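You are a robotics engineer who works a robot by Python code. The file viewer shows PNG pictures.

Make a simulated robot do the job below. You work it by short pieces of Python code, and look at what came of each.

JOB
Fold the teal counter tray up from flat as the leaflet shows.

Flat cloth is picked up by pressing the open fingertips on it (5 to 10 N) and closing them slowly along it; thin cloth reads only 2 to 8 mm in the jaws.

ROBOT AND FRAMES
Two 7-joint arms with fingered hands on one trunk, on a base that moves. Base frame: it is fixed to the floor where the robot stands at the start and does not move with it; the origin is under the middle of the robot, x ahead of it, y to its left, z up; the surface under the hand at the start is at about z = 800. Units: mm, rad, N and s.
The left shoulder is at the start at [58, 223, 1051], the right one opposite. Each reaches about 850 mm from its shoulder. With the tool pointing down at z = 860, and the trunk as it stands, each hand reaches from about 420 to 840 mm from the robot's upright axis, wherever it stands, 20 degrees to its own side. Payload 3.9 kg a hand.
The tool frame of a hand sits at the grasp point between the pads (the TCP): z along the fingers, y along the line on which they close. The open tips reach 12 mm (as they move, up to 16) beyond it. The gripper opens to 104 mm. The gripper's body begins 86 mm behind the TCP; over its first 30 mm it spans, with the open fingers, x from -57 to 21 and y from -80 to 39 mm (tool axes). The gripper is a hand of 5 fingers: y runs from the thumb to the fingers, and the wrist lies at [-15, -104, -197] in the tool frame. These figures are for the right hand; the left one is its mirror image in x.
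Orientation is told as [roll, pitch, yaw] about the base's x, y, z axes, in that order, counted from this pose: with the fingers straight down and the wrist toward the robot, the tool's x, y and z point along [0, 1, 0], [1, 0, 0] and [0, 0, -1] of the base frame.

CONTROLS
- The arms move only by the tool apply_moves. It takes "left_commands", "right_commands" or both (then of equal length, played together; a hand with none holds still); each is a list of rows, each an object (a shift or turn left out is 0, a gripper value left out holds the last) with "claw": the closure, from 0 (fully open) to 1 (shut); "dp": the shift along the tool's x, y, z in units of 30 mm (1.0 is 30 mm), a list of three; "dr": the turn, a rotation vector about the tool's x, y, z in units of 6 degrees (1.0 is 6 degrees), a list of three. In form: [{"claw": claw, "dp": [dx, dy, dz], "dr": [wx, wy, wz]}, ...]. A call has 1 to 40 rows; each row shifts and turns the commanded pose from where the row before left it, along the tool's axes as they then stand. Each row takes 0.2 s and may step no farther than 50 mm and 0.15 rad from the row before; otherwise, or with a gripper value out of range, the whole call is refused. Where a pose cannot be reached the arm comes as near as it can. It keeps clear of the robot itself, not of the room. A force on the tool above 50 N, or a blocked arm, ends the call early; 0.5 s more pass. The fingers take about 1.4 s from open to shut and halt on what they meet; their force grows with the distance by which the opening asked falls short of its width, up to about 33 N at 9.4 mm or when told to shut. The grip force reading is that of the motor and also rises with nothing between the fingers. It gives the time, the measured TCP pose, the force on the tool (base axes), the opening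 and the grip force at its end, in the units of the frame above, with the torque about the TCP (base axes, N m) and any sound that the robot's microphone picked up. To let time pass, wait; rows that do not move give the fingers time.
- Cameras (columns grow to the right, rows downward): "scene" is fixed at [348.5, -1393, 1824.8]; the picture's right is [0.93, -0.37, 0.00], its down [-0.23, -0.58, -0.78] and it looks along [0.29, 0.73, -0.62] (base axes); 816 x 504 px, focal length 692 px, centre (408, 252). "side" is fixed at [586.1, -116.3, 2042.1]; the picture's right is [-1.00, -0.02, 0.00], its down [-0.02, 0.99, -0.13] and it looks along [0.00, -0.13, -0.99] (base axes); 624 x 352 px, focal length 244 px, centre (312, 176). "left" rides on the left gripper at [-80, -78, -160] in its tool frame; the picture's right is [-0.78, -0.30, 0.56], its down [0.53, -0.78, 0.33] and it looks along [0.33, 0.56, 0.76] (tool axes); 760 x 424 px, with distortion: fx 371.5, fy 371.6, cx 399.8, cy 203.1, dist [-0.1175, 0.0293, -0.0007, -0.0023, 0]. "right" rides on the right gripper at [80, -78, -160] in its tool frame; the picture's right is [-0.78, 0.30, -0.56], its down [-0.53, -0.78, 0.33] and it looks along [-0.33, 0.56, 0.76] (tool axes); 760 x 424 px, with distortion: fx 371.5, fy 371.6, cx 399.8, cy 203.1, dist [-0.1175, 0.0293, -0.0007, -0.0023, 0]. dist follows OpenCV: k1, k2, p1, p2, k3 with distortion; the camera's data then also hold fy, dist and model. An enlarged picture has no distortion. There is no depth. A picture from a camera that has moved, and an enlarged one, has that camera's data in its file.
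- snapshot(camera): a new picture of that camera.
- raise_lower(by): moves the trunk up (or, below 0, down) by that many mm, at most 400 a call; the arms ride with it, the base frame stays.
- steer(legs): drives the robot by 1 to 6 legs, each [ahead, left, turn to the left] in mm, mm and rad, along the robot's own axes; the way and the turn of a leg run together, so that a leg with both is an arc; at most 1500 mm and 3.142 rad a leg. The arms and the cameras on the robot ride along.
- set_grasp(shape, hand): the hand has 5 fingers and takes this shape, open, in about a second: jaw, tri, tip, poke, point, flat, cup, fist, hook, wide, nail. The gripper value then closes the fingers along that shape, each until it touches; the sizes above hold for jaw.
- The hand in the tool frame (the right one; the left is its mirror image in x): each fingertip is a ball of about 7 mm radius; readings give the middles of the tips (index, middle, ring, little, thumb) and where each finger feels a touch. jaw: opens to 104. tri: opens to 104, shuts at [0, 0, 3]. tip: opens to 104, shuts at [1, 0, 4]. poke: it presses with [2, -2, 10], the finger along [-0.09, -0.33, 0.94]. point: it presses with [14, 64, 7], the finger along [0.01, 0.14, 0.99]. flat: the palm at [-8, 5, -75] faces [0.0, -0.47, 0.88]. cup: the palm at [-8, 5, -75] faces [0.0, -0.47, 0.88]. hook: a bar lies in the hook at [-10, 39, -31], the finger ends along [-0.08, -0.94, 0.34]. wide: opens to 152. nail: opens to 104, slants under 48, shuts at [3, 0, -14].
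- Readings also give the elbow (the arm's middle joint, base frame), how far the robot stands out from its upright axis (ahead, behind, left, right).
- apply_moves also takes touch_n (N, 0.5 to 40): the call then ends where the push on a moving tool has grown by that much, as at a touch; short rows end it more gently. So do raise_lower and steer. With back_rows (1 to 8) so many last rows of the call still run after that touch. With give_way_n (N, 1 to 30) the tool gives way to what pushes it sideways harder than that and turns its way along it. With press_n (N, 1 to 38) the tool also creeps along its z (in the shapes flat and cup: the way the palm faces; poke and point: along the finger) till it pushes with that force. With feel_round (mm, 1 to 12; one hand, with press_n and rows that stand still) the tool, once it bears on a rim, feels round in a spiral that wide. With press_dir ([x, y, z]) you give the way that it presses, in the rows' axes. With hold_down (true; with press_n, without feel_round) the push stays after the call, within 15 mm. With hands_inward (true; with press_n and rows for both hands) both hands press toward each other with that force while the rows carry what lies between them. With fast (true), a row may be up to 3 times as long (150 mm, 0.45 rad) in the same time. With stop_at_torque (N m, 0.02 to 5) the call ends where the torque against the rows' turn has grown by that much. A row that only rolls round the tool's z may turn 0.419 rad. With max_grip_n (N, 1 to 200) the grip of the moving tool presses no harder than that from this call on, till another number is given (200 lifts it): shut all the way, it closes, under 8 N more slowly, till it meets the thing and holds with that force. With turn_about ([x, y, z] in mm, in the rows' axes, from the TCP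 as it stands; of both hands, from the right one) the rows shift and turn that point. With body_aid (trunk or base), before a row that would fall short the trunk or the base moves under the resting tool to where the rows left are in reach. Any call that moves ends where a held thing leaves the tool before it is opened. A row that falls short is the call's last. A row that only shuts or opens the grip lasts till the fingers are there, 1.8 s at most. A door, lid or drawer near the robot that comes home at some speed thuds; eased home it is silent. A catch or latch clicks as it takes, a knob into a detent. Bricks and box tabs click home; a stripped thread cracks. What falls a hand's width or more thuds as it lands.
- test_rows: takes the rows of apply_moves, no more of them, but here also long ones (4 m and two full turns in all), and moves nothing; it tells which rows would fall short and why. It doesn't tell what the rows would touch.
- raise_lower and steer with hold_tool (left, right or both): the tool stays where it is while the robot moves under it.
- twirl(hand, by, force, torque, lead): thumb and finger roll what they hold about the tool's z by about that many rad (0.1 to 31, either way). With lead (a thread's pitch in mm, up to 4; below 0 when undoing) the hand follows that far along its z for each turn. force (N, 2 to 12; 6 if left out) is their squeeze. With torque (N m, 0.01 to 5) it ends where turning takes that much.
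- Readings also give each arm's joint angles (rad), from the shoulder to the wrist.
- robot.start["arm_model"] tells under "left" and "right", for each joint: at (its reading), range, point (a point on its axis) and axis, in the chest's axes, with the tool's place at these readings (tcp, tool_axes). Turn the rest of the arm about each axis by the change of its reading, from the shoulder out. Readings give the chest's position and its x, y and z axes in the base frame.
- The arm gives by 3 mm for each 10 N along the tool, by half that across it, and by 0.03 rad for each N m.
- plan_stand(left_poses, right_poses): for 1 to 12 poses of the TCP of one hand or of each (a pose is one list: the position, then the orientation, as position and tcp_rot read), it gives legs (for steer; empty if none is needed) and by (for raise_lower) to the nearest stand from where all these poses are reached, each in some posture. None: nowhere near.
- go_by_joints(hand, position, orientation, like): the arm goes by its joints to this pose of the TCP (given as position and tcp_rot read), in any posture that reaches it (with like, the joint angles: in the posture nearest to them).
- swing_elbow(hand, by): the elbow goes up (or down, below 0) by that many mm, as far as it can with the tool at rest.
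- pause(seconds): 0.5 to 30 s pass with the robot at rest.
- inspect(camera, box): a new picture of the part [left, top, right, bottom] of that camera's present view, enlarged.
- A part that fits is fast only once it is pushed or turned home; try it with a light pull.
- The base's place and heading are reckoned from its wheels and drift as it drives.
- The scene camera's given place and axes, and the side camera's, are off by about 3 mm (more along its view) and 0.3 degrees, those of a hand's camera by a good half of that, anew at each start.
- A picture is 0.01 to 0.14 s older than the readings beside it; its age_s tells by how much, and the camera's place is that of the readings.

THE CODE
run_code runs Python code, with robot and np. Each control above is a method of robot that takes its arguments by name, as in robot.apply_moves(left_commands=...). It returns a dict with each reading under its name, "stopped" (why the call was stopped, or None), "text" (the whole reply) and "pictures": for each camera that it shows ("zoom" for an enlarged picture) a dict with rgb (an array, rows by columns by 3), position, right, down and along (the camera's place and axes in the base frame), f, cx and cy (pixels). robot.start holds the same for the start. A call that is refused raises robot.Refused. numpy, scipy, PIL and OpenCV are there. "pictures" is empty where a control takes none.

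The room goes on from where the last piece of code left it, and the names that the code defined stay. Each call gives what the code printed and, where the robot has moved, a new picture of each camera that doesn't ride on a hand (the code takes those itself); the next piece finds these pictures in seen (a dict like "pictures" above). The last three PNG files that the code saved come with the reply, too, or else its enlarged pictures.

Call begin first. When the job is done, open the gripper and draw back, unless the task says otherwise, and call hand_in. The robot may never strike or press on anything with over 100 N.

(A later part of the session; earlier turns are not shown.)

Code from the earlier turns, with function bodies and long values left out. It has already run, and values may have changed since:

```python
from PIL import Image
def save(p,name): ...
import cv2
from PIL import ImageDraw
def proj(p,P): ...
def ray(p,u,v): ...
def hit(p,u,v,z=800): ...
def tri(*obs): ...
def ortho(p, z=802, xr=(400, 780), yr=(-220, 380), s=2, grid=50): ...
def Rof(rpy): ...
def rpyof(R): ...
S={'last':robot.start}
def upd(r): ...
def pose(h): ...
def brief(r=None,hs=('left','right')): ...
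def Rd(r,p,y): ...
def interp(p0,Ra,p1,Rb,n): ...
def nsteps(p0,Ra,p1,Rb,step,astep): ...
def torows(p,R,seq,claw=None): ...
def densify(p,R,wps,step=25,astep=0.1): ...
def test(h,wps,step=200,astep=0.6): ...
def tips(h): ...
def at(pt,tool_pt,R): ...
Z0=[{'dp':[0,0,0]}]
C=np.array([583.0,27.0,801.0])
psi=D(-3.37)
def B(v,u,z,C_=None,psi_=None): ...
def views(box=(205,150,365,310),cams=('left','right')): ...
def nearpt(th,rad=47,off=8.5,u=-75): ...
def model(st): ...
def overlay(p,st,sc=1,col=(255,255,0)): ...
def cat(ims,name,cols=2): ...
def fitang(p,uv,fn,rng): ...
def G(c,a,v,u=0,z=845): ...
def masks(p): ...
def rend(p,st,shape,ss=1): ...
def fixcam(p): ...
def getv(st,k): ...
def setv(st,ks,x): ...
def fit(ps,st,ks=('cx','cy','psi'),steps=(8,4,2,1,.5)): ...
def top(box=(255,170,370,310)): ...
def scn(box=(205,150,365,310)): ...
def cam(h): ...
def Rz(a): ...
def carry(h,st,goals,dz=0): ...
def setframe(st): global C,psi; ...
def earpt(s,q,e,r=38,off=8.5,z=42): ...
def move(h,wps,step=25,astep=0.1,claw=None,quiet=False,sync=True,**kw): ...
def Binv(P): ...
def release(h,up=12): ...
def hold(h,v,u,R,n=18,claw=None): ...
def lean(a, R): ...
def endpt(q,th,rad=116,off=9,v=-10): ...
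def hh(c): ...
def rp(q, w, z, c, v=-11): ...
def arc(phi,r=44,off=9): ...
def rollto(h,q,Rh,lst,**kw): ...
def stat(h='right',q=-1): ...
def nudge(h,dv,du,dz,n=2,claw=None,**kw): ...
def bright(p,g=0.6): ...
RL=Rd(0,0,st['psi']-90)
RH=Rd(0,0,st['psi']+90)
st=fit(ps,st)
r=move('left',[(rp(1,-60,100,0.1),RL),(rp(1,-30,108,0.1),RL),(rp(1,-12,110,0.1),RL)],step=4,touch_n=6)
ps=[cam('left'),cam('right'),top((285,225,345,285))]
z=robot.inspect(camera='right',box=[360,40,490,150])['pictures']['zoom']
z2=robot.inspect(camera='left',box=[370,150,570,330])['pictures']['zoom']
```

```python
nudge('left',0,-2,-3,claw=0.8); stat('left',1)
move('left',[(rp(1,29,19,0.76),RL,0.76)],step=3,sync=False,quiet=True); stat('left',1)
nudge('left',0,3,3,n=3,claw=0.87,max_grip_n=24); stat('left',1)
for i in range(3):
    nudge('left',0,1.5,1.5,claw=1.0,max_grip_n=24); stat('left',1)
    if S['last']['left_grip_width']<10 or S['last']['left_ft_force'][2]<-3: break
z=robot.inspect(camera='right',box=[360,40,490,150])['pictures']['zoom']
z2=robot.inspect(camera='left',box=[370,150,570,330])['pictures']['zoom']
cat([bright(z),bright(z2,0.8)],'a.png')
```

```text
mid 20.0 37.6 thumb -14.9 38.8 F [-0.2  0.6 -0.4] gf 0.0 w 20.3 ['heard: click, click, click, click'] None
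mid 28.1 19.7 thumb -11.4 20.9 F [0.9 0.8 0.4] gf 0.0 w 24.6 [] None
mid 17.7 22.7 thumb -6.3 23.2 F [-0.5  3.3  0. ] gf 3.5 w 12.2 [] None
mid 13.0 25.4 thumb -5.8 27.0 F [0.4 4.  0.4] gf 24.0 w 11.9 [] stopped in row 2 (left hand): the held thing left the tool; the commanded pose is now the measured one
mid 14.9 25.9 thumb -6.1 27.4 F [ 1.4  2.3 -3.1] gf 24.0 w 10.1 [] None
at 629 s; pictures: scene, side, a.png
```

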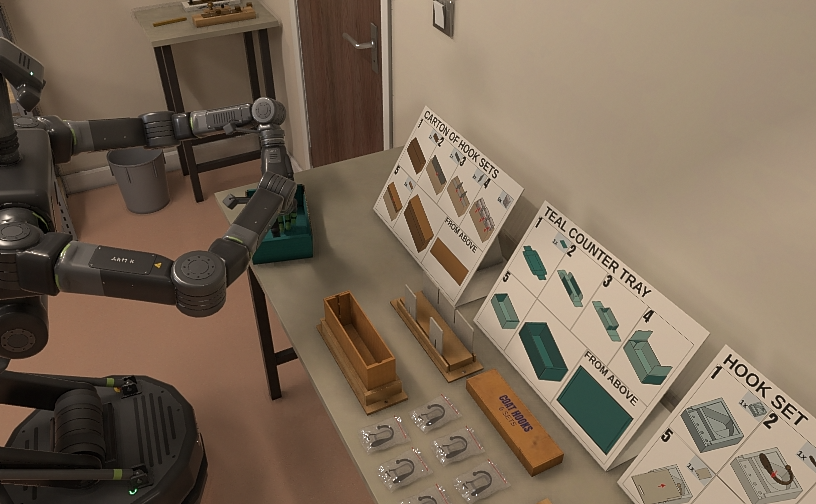

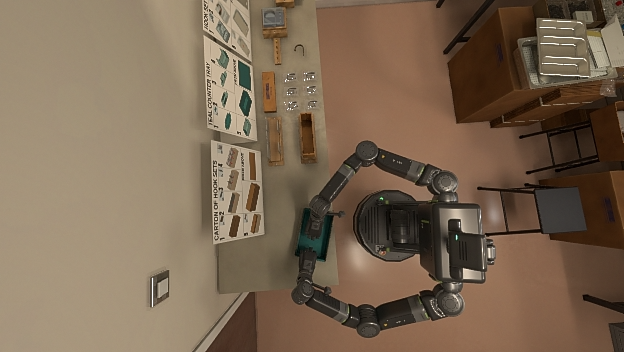

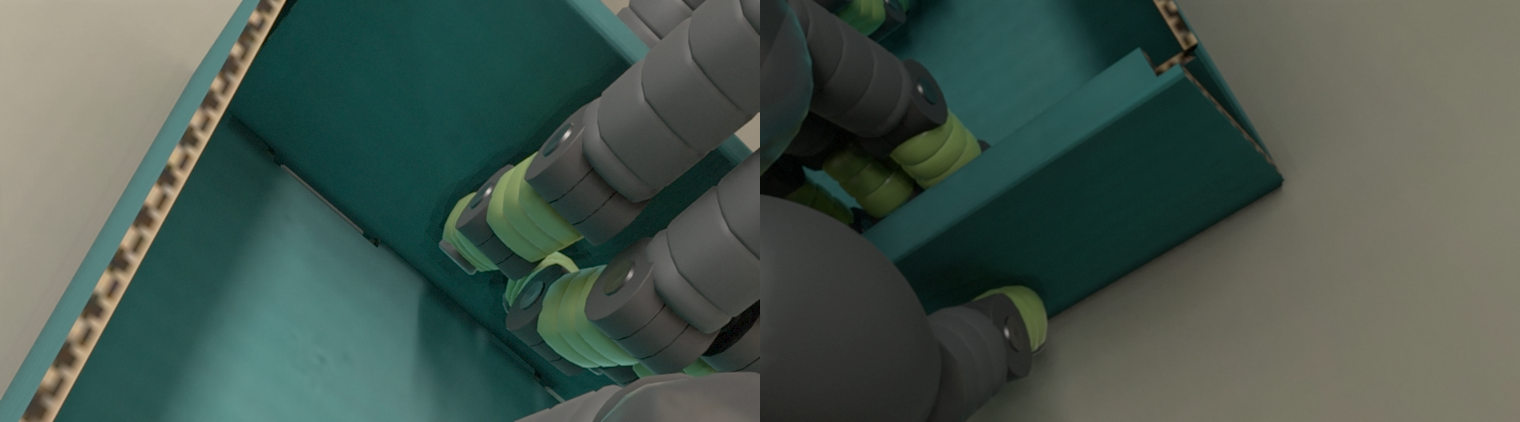

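```python
nudge('left',0,0,-2.5); stat('left',1)
nudge('left',0,0,0,claw=0.88); stat('left',1)
nudge('left',0,0,0,claw=0.68); stat('left',1)
p,R=pose('left')
move('left',[(p+[0,0,75],R)],step=10,quiet=True); stat('left',1)
move('left',[(B(-10,150,100),RL)],quiet=True)
z=robot.inspect(camera='right',box=[340,0,600,190])['pictures']['zoom']
pl_=cam('left')
cat([bright(z),bright(pl_,0.7)],'a.png')
```

```text
mid 14.9 25.6 thumb -6.1 27.1 F [0.9 2.3 0.2] gf 24.0 w 9.9 [] None
mid 17.1 21.8 thumb -8.6 22.9 F [-0.4  0.   0.5] gf 8.1 w 14.4 [] None
mid 29.1 21.1 thumb -19.8 22.7 F [-0.5  0.  -0.4] gf 0.0 w 35.2 [] None
mid 28.5 97.3 thumb -20.4 98.9 F [-0.8 -1.2 -0.6] gf 0.0 w 35.2 [] None
at 636 s; pictures: scene, side, a.png
```

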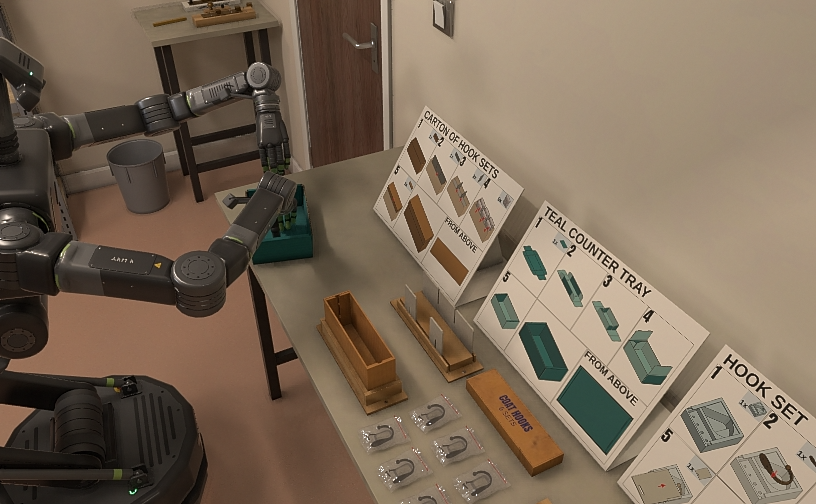

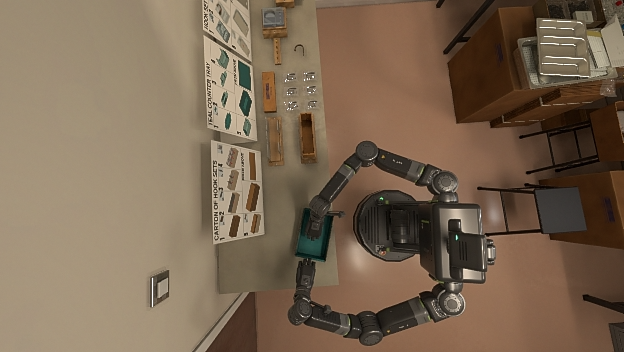

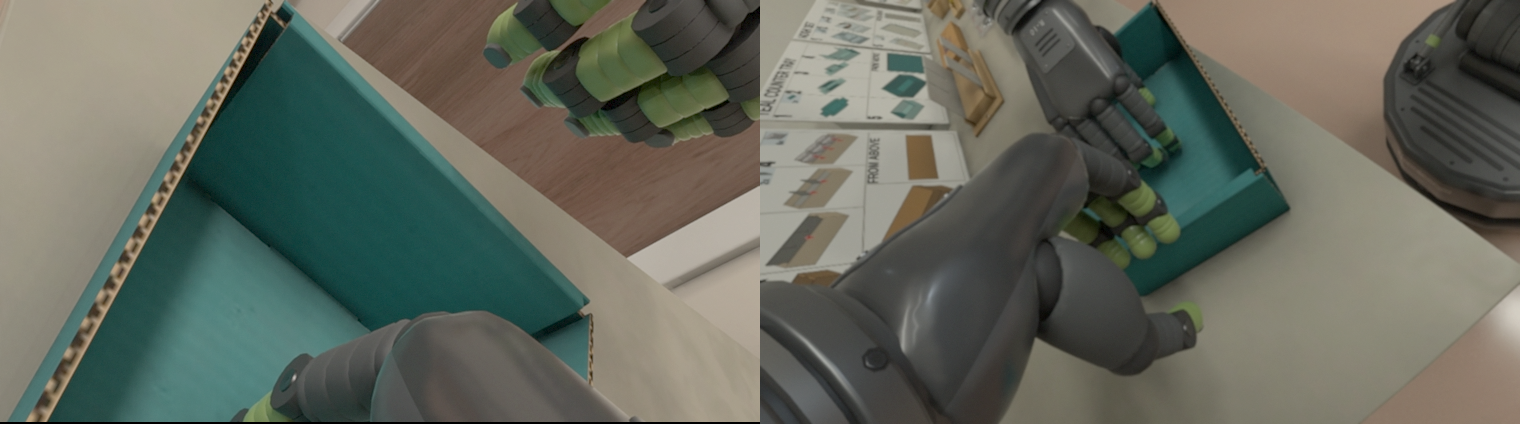

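```python
release('right')
move('right',[(B(-10,-35,110),RH)],step=12,quiet=True); stat()
move('right',[(B(20,-190,110),RH)],quiet=True)
move('left',[(B(20,190,100),RL)],quiet=True)
upd(robot.pause(seconds=3)); stat()
st=dict(st,L=[88,90,90],eNL=90,eFL=90,wN=88,wF=88)
pt=top((288,203,340,262)); psn=scn((235,165,335,275))
pL=cam('left'); pR=cam('right')
st=fit([pt,psn],st); setframe(st)
def zoomat(h,P,half=60):
    p=cam(h); u,v=proj(p,P); box=[int(max(0,u-half*1.4)),int(max(0,v-half)),int(min(760,u+half*1.4)),int(min(424,v+half))]
    return robot.inspect(camera=h,box=box)['pictures']['zoom']
zL=zoomat('left',B(0,-104,25)); zR=zoomat('right',B(0,104,25))
cat([bright(zL),bright(zR),overlay(pL,st),overlay(pR,st)],'a.png')
Image.fromarray(pt['rgb']).crop((150,0,474,352)).resize((810,880),Image.BICUBIC).save('b.png')
```

```text
mid 109.8 106.1 thumb 42.2 107.0 F [ 0.2 -0.2 -0.1] gf 0.0 w 51.8 [] None
mid -44.2 107.0 thumb -111.9 107.7 F [ 0.9 -0.4  0.5] gf 0.1 w 51.8 [] None
fit {'cx': 574.0, 'cy': 7.5, 'psi': -9.8} 0.0286
at 645 s; pictures: scene, side, a.png, b.png
```

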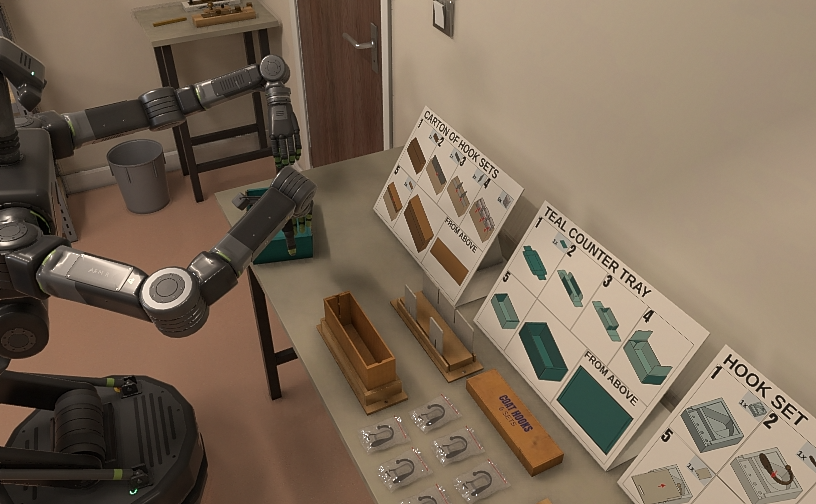

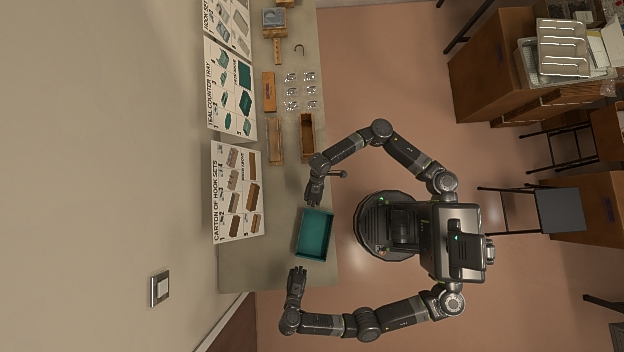

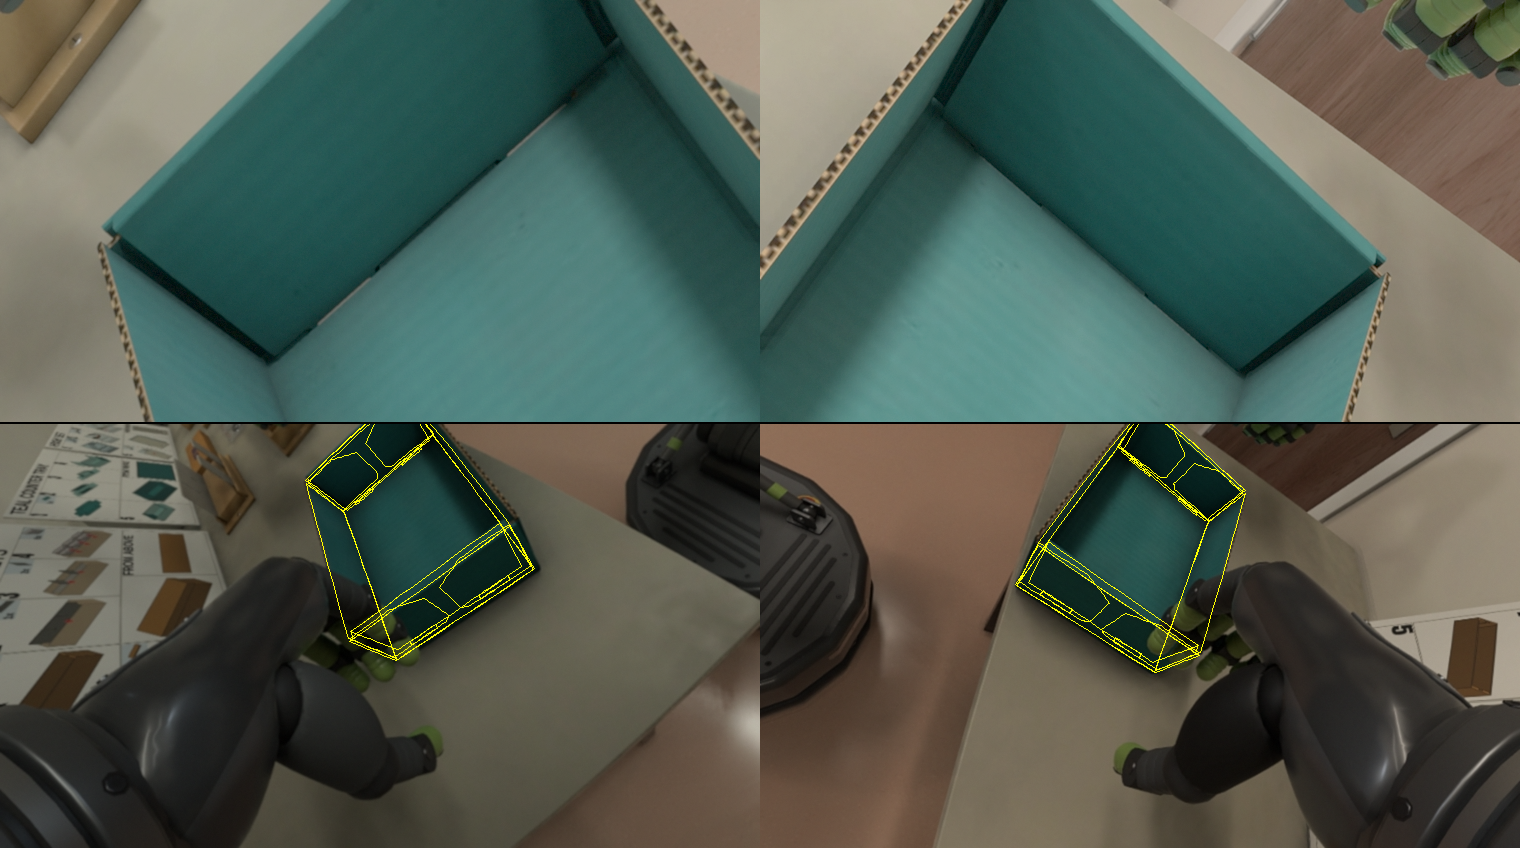

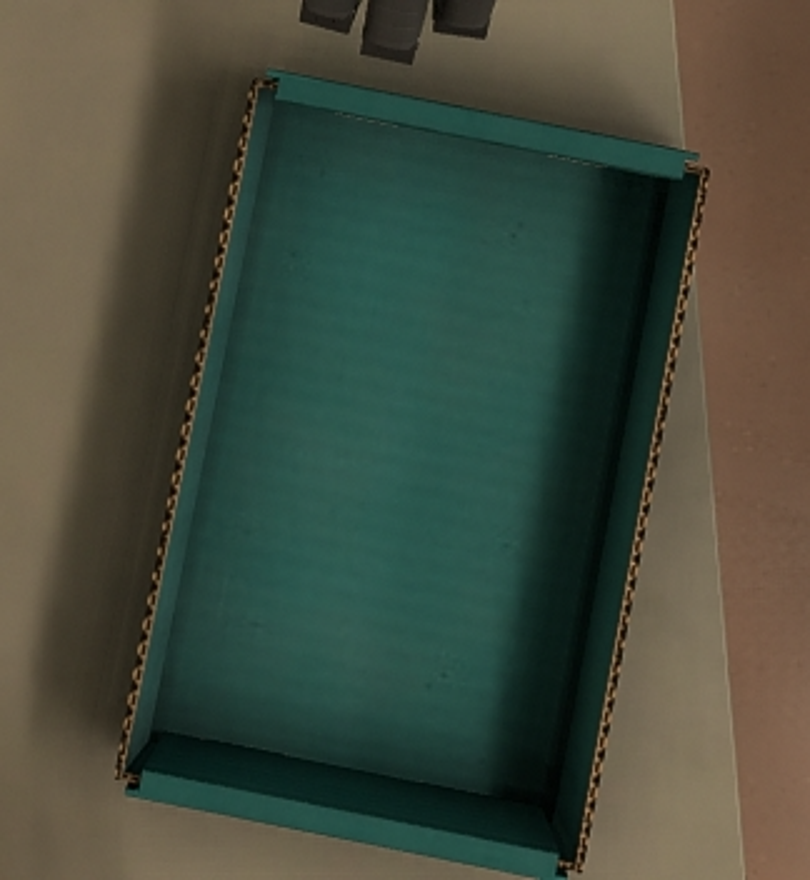

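```python
RL=Rd(0,0,st['psi']-90); RH=Rd(0,0,st['psi']+90)
upd(robot.set_grasp(shape='point',hand='right'))
move('left',[(B(-10,30,110),RL)],claw=0.5,quiet=True)
move('left',[(B(-10,30,30),RL)],step=12,quiet=True)
hold('left',-10,30,RL,n=15)
IT=np.array(S['last']['right_fingertips'][0]); print(IT)
RE=Rd(0,12,st['psi']+90)
zb=robot.inspect(camera='left',box=[330,20,480,150])['pictures']['zoom']
move('right',[(at(B(0,-105.5,95),IT,RE),RE),(at(B(0,-105.5,82),IT,RE),RE)],step=12,quiet=True)
r=move('right',[(at(B(0,-105.5,62),IT,RE),RE)],step=1.5,touch_n=9); stat(); print(Binv(tips('right'))[0])
p,R=pose('right')
move('right',[(p+[0,0,30],R)],step=5,quiet=True); stat()
za=robot.inspect(camera='left',box=[330,20,480,150])['pictures']['zoom']
cat([bright(zb),bright(za)],'a.png')
```

```text
left p [568.1, 38.1, 814.5] rot [  0.3   0.2 -99.6] F [0.5, -0.2, 13.3] w 52.6 gf 0.0
  > left_touch: [[-10.4, 34.9, 10.1], [7.4, 32.0, 12.3], -, -, [-3.7, -37.5, 12.6]]
   in tray frame [-11.   29.1  13.5]
[14.1 62.4 -1.1]
right p [559.7, -158.6, 883.8] rot [ 0.5 11.2 80.4] F [0.0, -1.7, 3.9] w 0.2 gf 0.1
STOPPED stopped in row 14 (right hand): the force on the tool changed by as much as was asked; the commanded pose now lies on the row's line, as far along as the tool got
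  > left_touch: [[-9.9, 35.5, 11.8], [6.1, 31.9, 12.8], -, -, [-3.1, -38.4, 12.0]]
  > right_touch: [[13.7, 64.1, 4.5], -, -, -, -]
   err [0.2 0.6 8.9] 0.9
mid -49.5 140.9 thumb -19.6 103.4 F [ 0.3 -1.7  3.9] gf 0.1 w 0.2 [] stopped in row 14 (right hand): the force on the tool changed by as much as was asked; the commanded pose now lies on the row's line, as far along as the tool got
[  -0.2 -104.7   71.8]
mid -48.4 170.0 thumb -19.3 131.9 F [ 0.  -0.7  0. ] gf 0.0 w 96.1 [] None
at 664 s; pictures: scene, side, a.png
```

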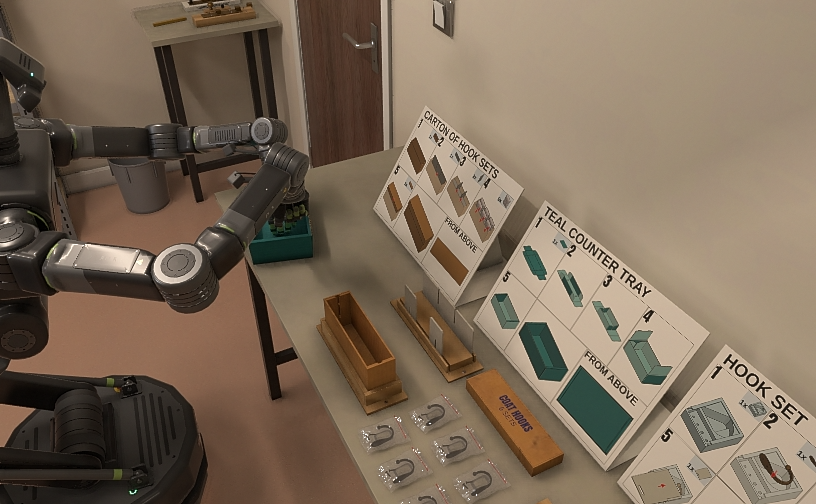

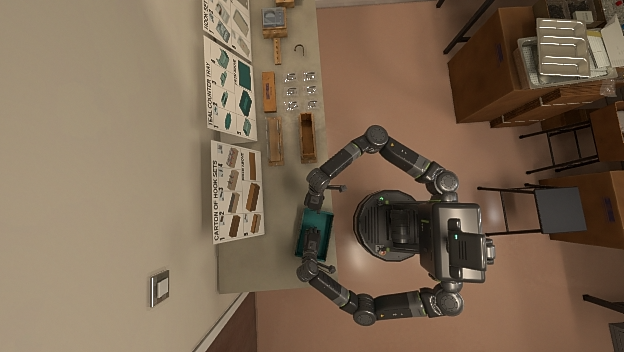

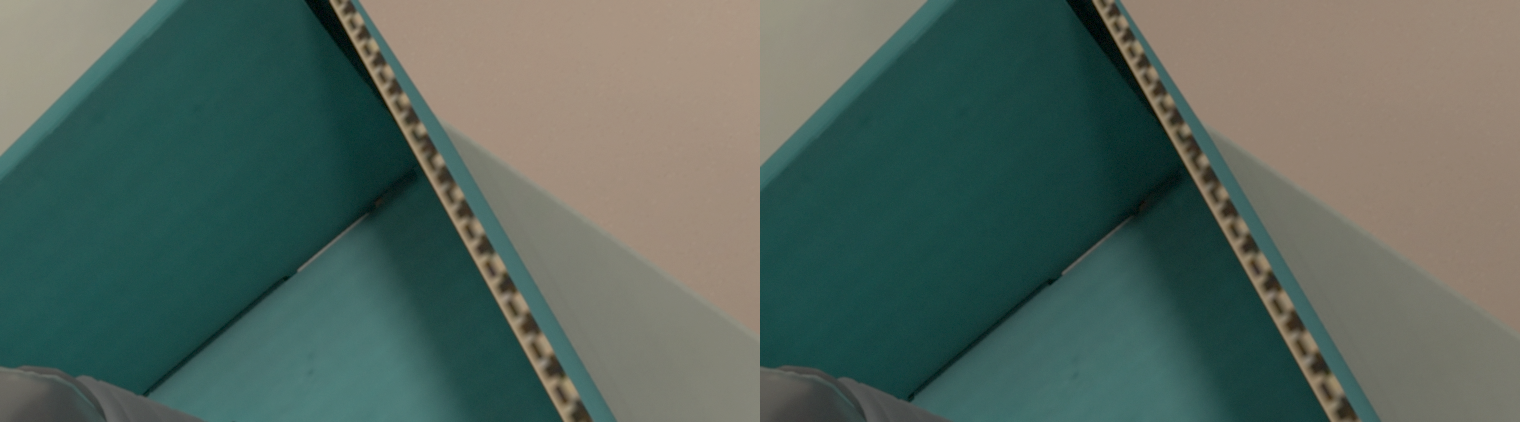

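```python
for s in (-1,1):
    move('right',[(at(B(s*92,-80,105),IT,RE),RE)],quiet=True)
    move('right',[(at(B(s*92,-80,50),IT,RE),RE)],step=10,quiet=True)
    r=move('right',[(at(B(s*73,-80,50),IT,RE),RE)],step=1.5,touch_n=4.5); print(Binv(tips('right'))[0],[l for l in r['text'].split('\n') if 'heard' in l])
    move('right',[(at(B(s*92,-80,50),IT,RE),RE)],step=5,quiet=True)
    move('right',[(at(B(s*92,-80,105),IT,RE),RE)],quiet=True)
move('right',[(at(B(0,-170,120),IT,RE),RE)],quiet=True)
za=robot.inspect(camera='left',box=[330,20,480,150])['pictures']['zoom']
pt=top((288,203,340,262))
cat([bright(za),Image.fromarray(pt['rgb']).crop((150,0,474,170)).resize((810,425),Image.BICUBIC)],'a.png')
```

```text
right p [486.3, -120.3, 861.0] rot [ 0.1 11.4 81.3] F [-3.6, 0.9, 0.9] w 0.2 gf 0.0
STOPPED stopped in row 14 (right hand): the force on the tool changed by as much as was asked; the commanded pose now lies on the row's line, as far along as the tool got
  > left_touch: [[-10.0, 35.0, 12.2], [7.9, 31.8, 12.4], -, -, [-3.3, -39.3, 11.0]]
  > right_touch: [[7.1, 60.8, -14.0], -, -, -, -]
   err [-5.6  1.4 -1.9] 1.2
[-78.1 -78.1  47.1] []
right p [637.3, -147.9, 863.7] rot [ 0.1 12.  79.9] F [2.8, -0.6, 0.3] w 96.1 gf 0.0
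  > left_touch: [[-9.1, 35.0, 11.8], [7.9, 31.9, 12.2], -, -, [-4.4, -37.9, 12.0]]
  > right_touch: [[18.3, 61.7, -9.1], -, -, -, -]
   err [ 1.5 -1.4  0.8] 0.3
[ 77.3 -81.1  49.1] []
at 683 s; pictures: scene, side, a.png
```

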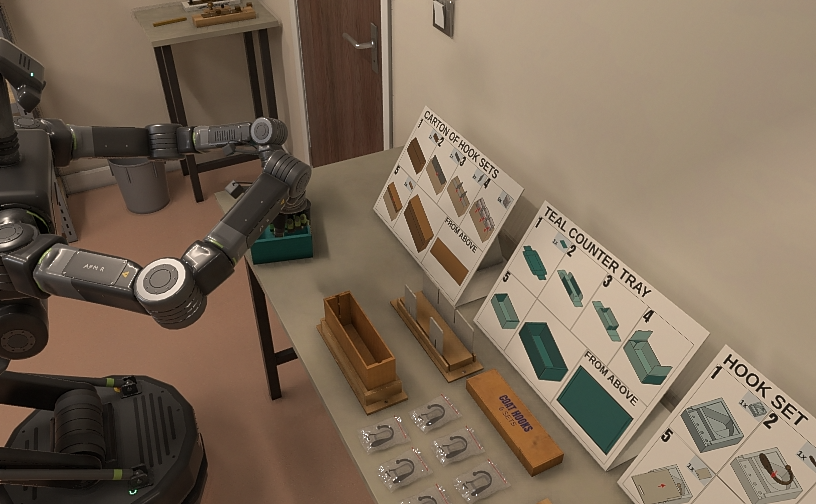

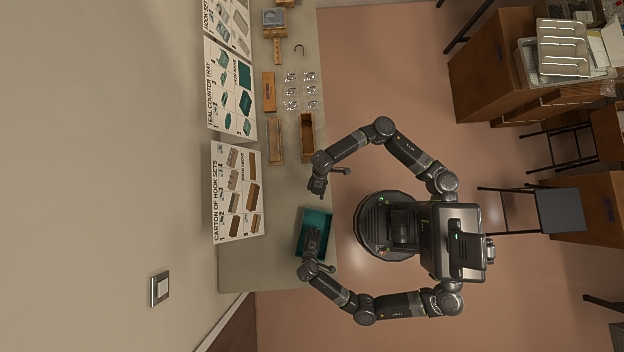

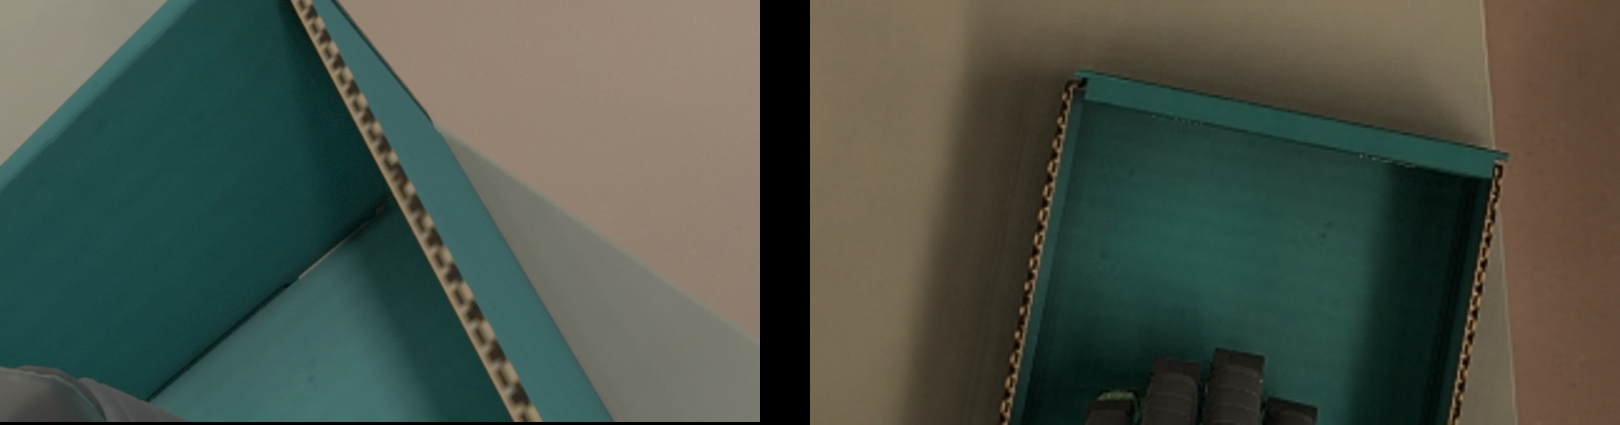

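```python
s=1
move('right',[(at(B(s*92,-80,110),IT,RE),RE)],quiet=True)
move('right',[(at(B(s*92,-80,50),IT,RE),RE)],step=10,quiet=True)
r=move('right',[(at(B(s*68,-80,50),IT,RE),RE)],step=1.5,touch_n=5); print(Binv(tips('right'))[0],[l for l in r['text'].split('\n') if 'heard' in l])
move('right',[(at(B(s*92,-80,50),IT,RE),RE)],step=5,quiet=True)
move('right',[(at(B(s*92,-80,105),IT,RE),RE)],quiet=True)
move('right',[(at(B(0,-105,100),IT,RE),RE),(at(B(0,-105,80),IT,RE),RE)],step=12,quiet=True)
r=move('right',[(at(B(0,-105,60),IT,RE),RE)],step=1.5,touch_n=14); print(Binv(tips('right'))[0],[l for l in r['text'].split('\n') if 'heard' in l])
p,R=pose('right')
move('right',[(p+[0,0,30],R)],step=5,quiet=True)
move('right',[(at(B(0,-170,120),IT,RE),RE)],quiet=True)
za=robot.inspect(camera='left',box=[330,20,480,150])['pictures']['zoom']
pt=top((288,203,340,262))
cat([bright(za),Image.fromarray(pt['rgb']).crop((150,0,474,170)).resize((810,425),Image.BICUBIC)],'a.png')
```

```text
right p [633.3, -148.7, 865.6] rot [ 0.4 11.7 79.5] F [3.9, 0.1, 0.4] w 0.1 gf 0.1
STOPPED stopped in row 16 (right hand): the force on the tool changed by as much as was asked; the commanded pose now lies on the row's line, as far along as the tool got
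  > left_touch: [[-10.0, 33.8, 11.9], [7.6, 33.5, 11.6], -, -, [-3.8, -38.0, 11.7]]
  > right_touch: [[20.4, 62.6, -4.1], -, -, -, -]
   err [ 2.4 -3.   2.7] 0.9
[ 72.2 -82.4  52. ] []
right p [557.8, -156.4, 874.2] rot [ 0.1 11.8 80.1] F [1.5, 3.7, 2.6] w 0.1 gf 0.2
  > left_touch: [[-10.1, 35.1, 11.5], [7.8, 31.7, 12.7], -, -, [-4.3, -37.7, 12.6]]
  > right_touch: [[14.6, 60.4, -0.9], -, -, -, -]
   err [-1.8  2.3  1.3] 0.3
[ -1.9 -99.3  60.8] []
at 704 s; pictures: scene, side, a.png
```

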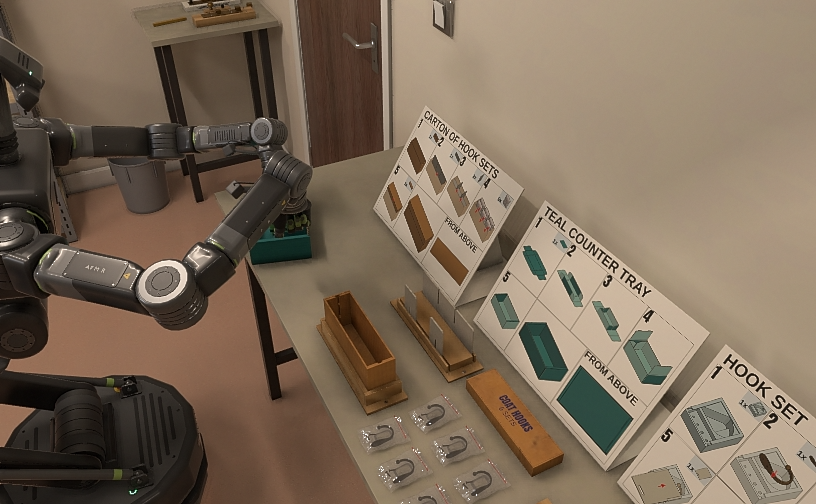

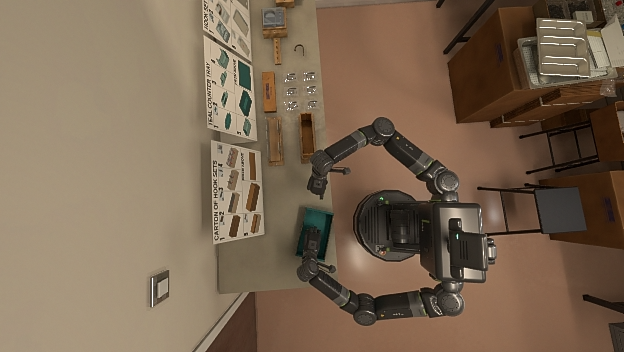

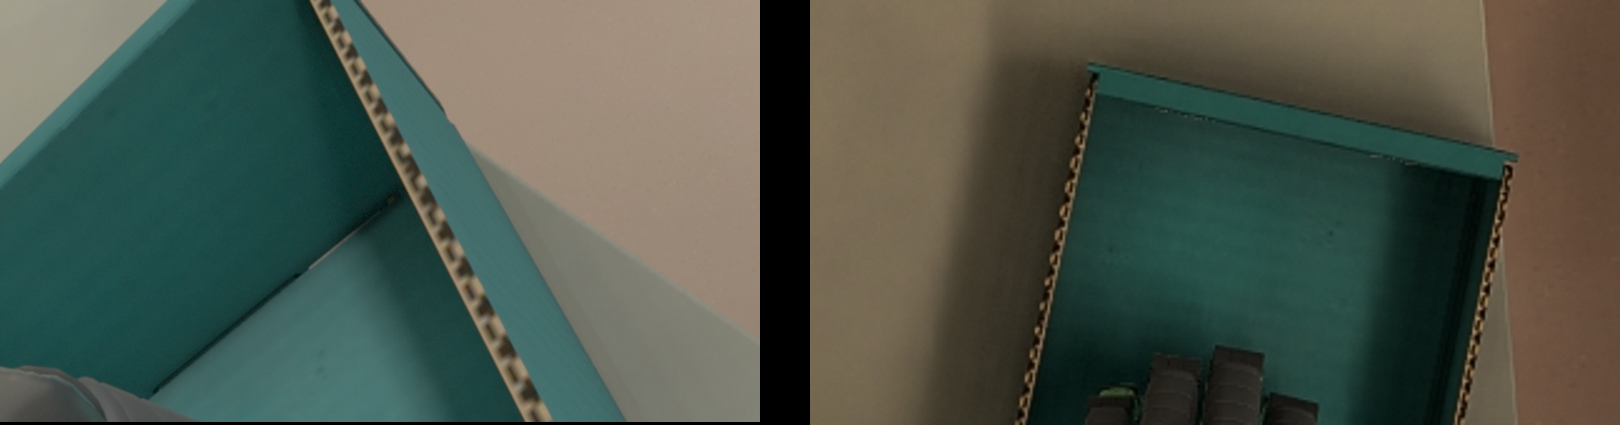

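```python
upd(robot.set_grasp(shape='jaw',hand='right'))
r=upd(robot.apply_moves(right_commands=[{'claw':0.4}]))
move('right',[(B(-5,-175,105),RH)],quiet=True)
st=dict(st,wN=90,wF=90)
pt=top((288,203,340,262)); psn=scn((235,165,335,275)); pR=cam('right'); pL=cam('left')
st=fit([pt,psn],st); setframe(st); RH=Rd(0,0,st['psi']+90)
def orthoB(p,z,vr=(-90,90),ur=(-130,-80),s=6):
    W=int((vr[1]-vr[0])*s); H=int((ur[1]-ur[0])*s)
    a,b=np.meshgrid(np.arange(W),np.arange(H)); v=vr[0]+(a+.5)/s; u=ur[0]+(b+.5)/s
    P=np.stack([C[0]+v*np.cos(psi)-u*np.sin(psi),C[1]+v*np.sin(psi)+u*np.cos(psi),np.full(v.shape,C[2]+z)],-1)
    q=(proj(p,P)-.5).astype(np.float32); im=cv2.remap(p['rgb'],q[...,0],q[...,1],cv2.INTER_CUBIC)
    im=Image.fromarray((255*(im/255.)**0.6).astype(np.uint8)); d=ImageDraw.Draw(im)
    for uu in range(int(ur[0]),int(ur[1]),5):
        y=(uu-ur[0])*s; d.line([W/2-8,y,W/2+8,y],fill=(255,255,0)); d.text((W/2+10,y-5),str(uu),fill=(255,255,0))
    return im
cat([orthoB(pt,64.5),orthoB(pR,64.5),orthoB(pL,64.5)],'a.png',1)
```

```text
fit {'cx': 574.0, 'cy': 6.0, 'psi': -11.4} 0.057
at 707 s; pictures: scene, side, a.png
```

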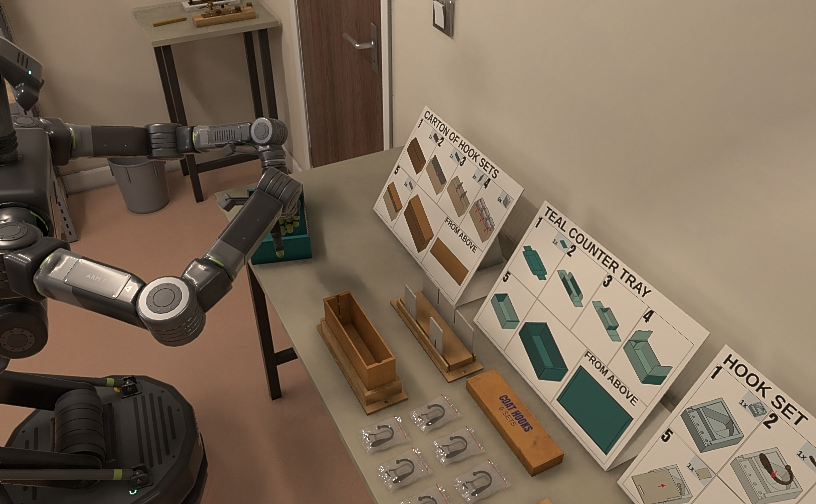

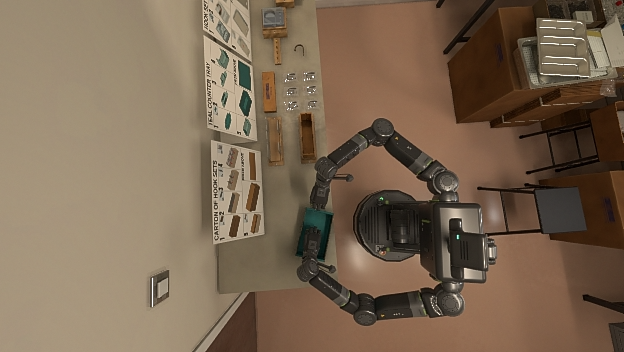

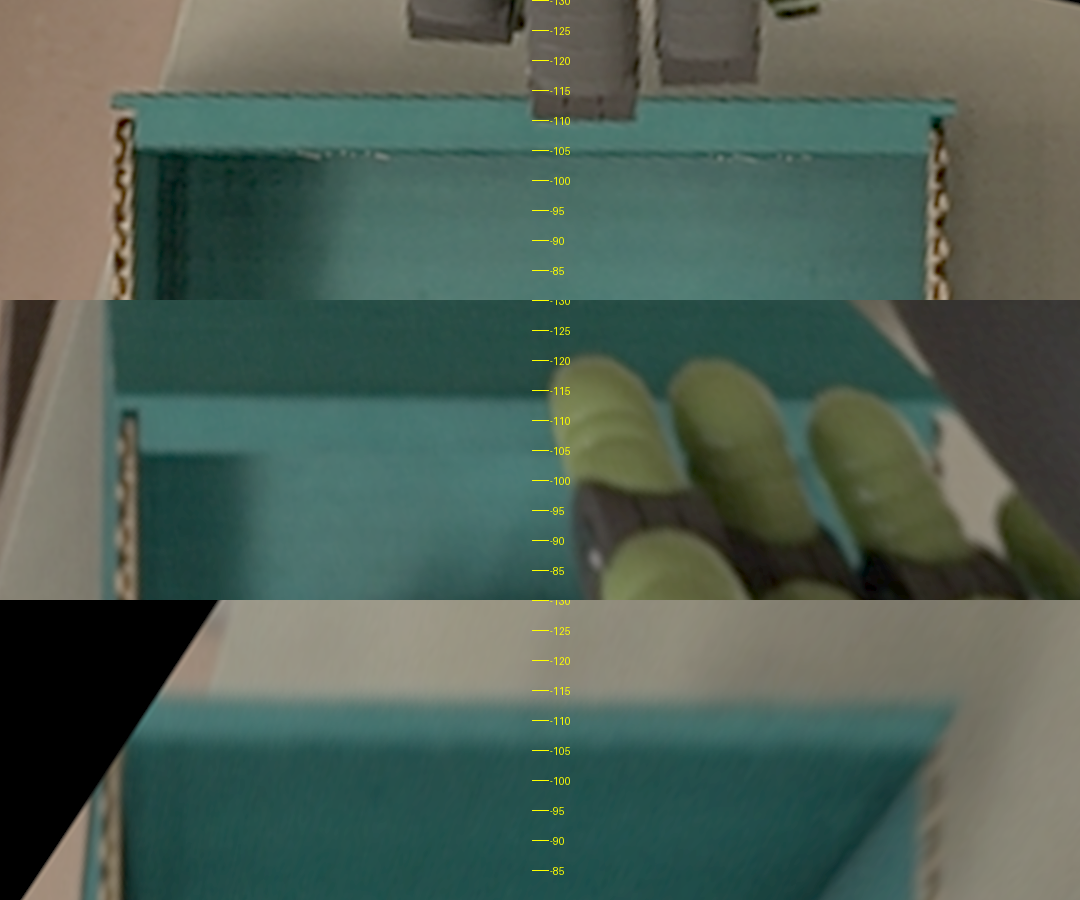

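```python
move('right',[(B(-3,-146.5,90),RH)],step=10,quiet=True)
move('right',[(B(-3,-146.5,83),RH)],step=4,quiet=True); print(Binv(tips('right'))[:2])
r=move('right',[(B(-3,-146.5,68),RH)],step=1.5,touch_n=3)
r=upd(robot.apply_moves(right_commands=Z0*6,press_n=15)); brief(r,('right',)); stat()
zb=robot.inspect(camera='left',box=[340,50,460,140])['pictures']['zoom']
p,R=pose('right')
move('right',[(p+[0,0,30],R)],step=5,quiet=True); stat()
za=robot.inspect(camera='left',box=[340,50,460,140])['pictures']['zoom']
cat([bright(zb),bright(za)],'a.png')
```

```text
[[  -7.3 -107.3   79.9]
 [   9.9 -107.1   80.2]]
right p [541.0, -135.2, 877.3] rot [-0.2 -0.1 78.3] F [0.1, -0.2, 0.6] w 61.9 gf 0.0
STOPPED stopped in row 8 (right hand): the force on the tool changed by as much as was asked; the commanded pose now lies on the row's line, as far along as the tool got
  > left_touch: [[-10.0, 33.6, 10.8], [8.4, 31.3, 11.4], -, -, [-4.4, -37.6, 10.5]]
  > right_touch: [[10.4, 40.6, 11.9], -, -, -, -]
   err [-1.1  1.8  8.3] 0.3
right p [542.5, -135.5, 876.5] rot [-0.5 -1.4 78.3] F [-0.1, -1.9, 14.8] w 61.9 gf 0.1
  > left_touch: [[-10.7, 35.1, 11.9], [8.2, 31.8, 12.1], -, -, [-3.4, -38.2, 11.3]]
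  > right_touch: [[10.6, 40.5, 12.1], [-7.0, 36.5, 11.8], -, -, -]
mid 4.3 72.9 thumb -73.2 71.8 F [ 0.3 -1.9 14.8] gf 0.1 w 61.9 [] None
mid 4.2 92.4 thumb -73.5 93.9 F [ 0.1 -0.6  0.6] gf 0.0 w 63.3 [] None
at 715 s; pictures: scene, side, a.png
```

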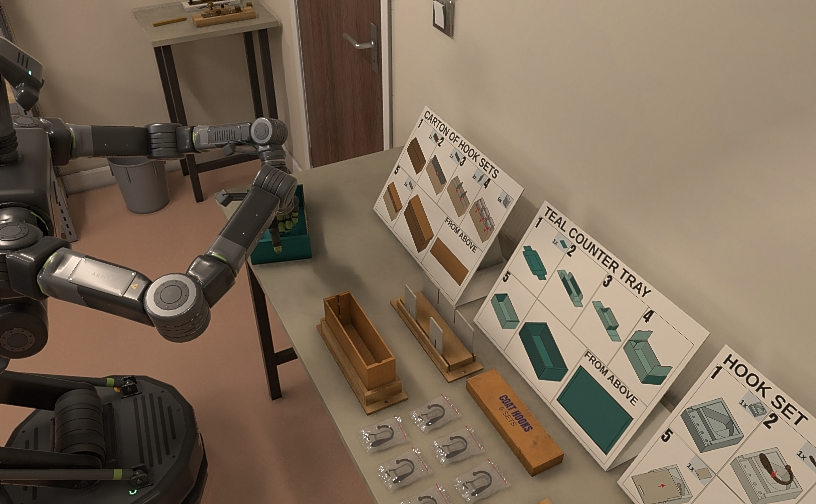

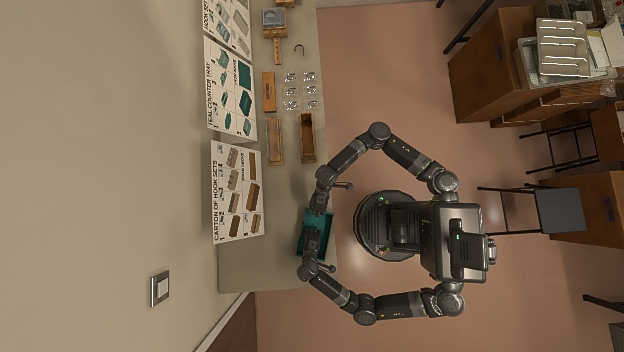

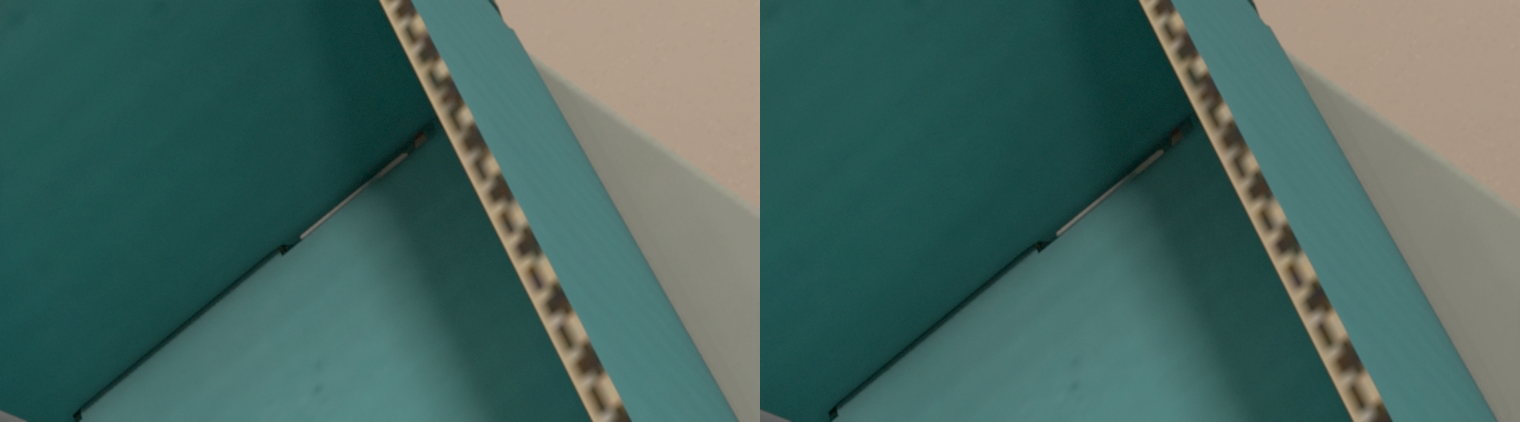

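```python
move('right',[(B(-10,-200,110),RH)],quiet=True)
RL=Rd(0,0,st['psi']-90)
release('left')
move('left',[(B(-10,30,25),RL)],quiet=True)
def zoomP(h,P,hw=63,hv=35):
    p=cam(h); u,v=proj(p,P); u=min(max(u,hw),760-hw); v=min(max(v,hv),424-hv)
    return robot.inspect(camera=h,box=[int(u-hw),int(v-hv),int(u+hw),int(v+hv)])['pictures']['zoom']
z1=zoomP('left',B(-30,-104,2))
move('left',[(B(-10,30,110),RL),(B(-10,190,110),RL)],quiet=True)
move('right',[(B(-10,-30,110),RH)],claw=0.5,quiet=True)
move('right',[(B(-10,-30,25),RH)],step=12,quiet=True)
z2=zoomP('right',B(-30,104,2))
z3=zoomP('left',B(-40,113,0))
move('right',[(B(-10,-30,110),RH),(B(-10,-190,110),RH)],quiet=True)
z4=zoomP('right',B(-40,-113,0))
cat([bright(z) for z in (z1,z2,z4,z3)],'a.png')
```

```text
at 728 s; pictures: scene, side, a.png
```

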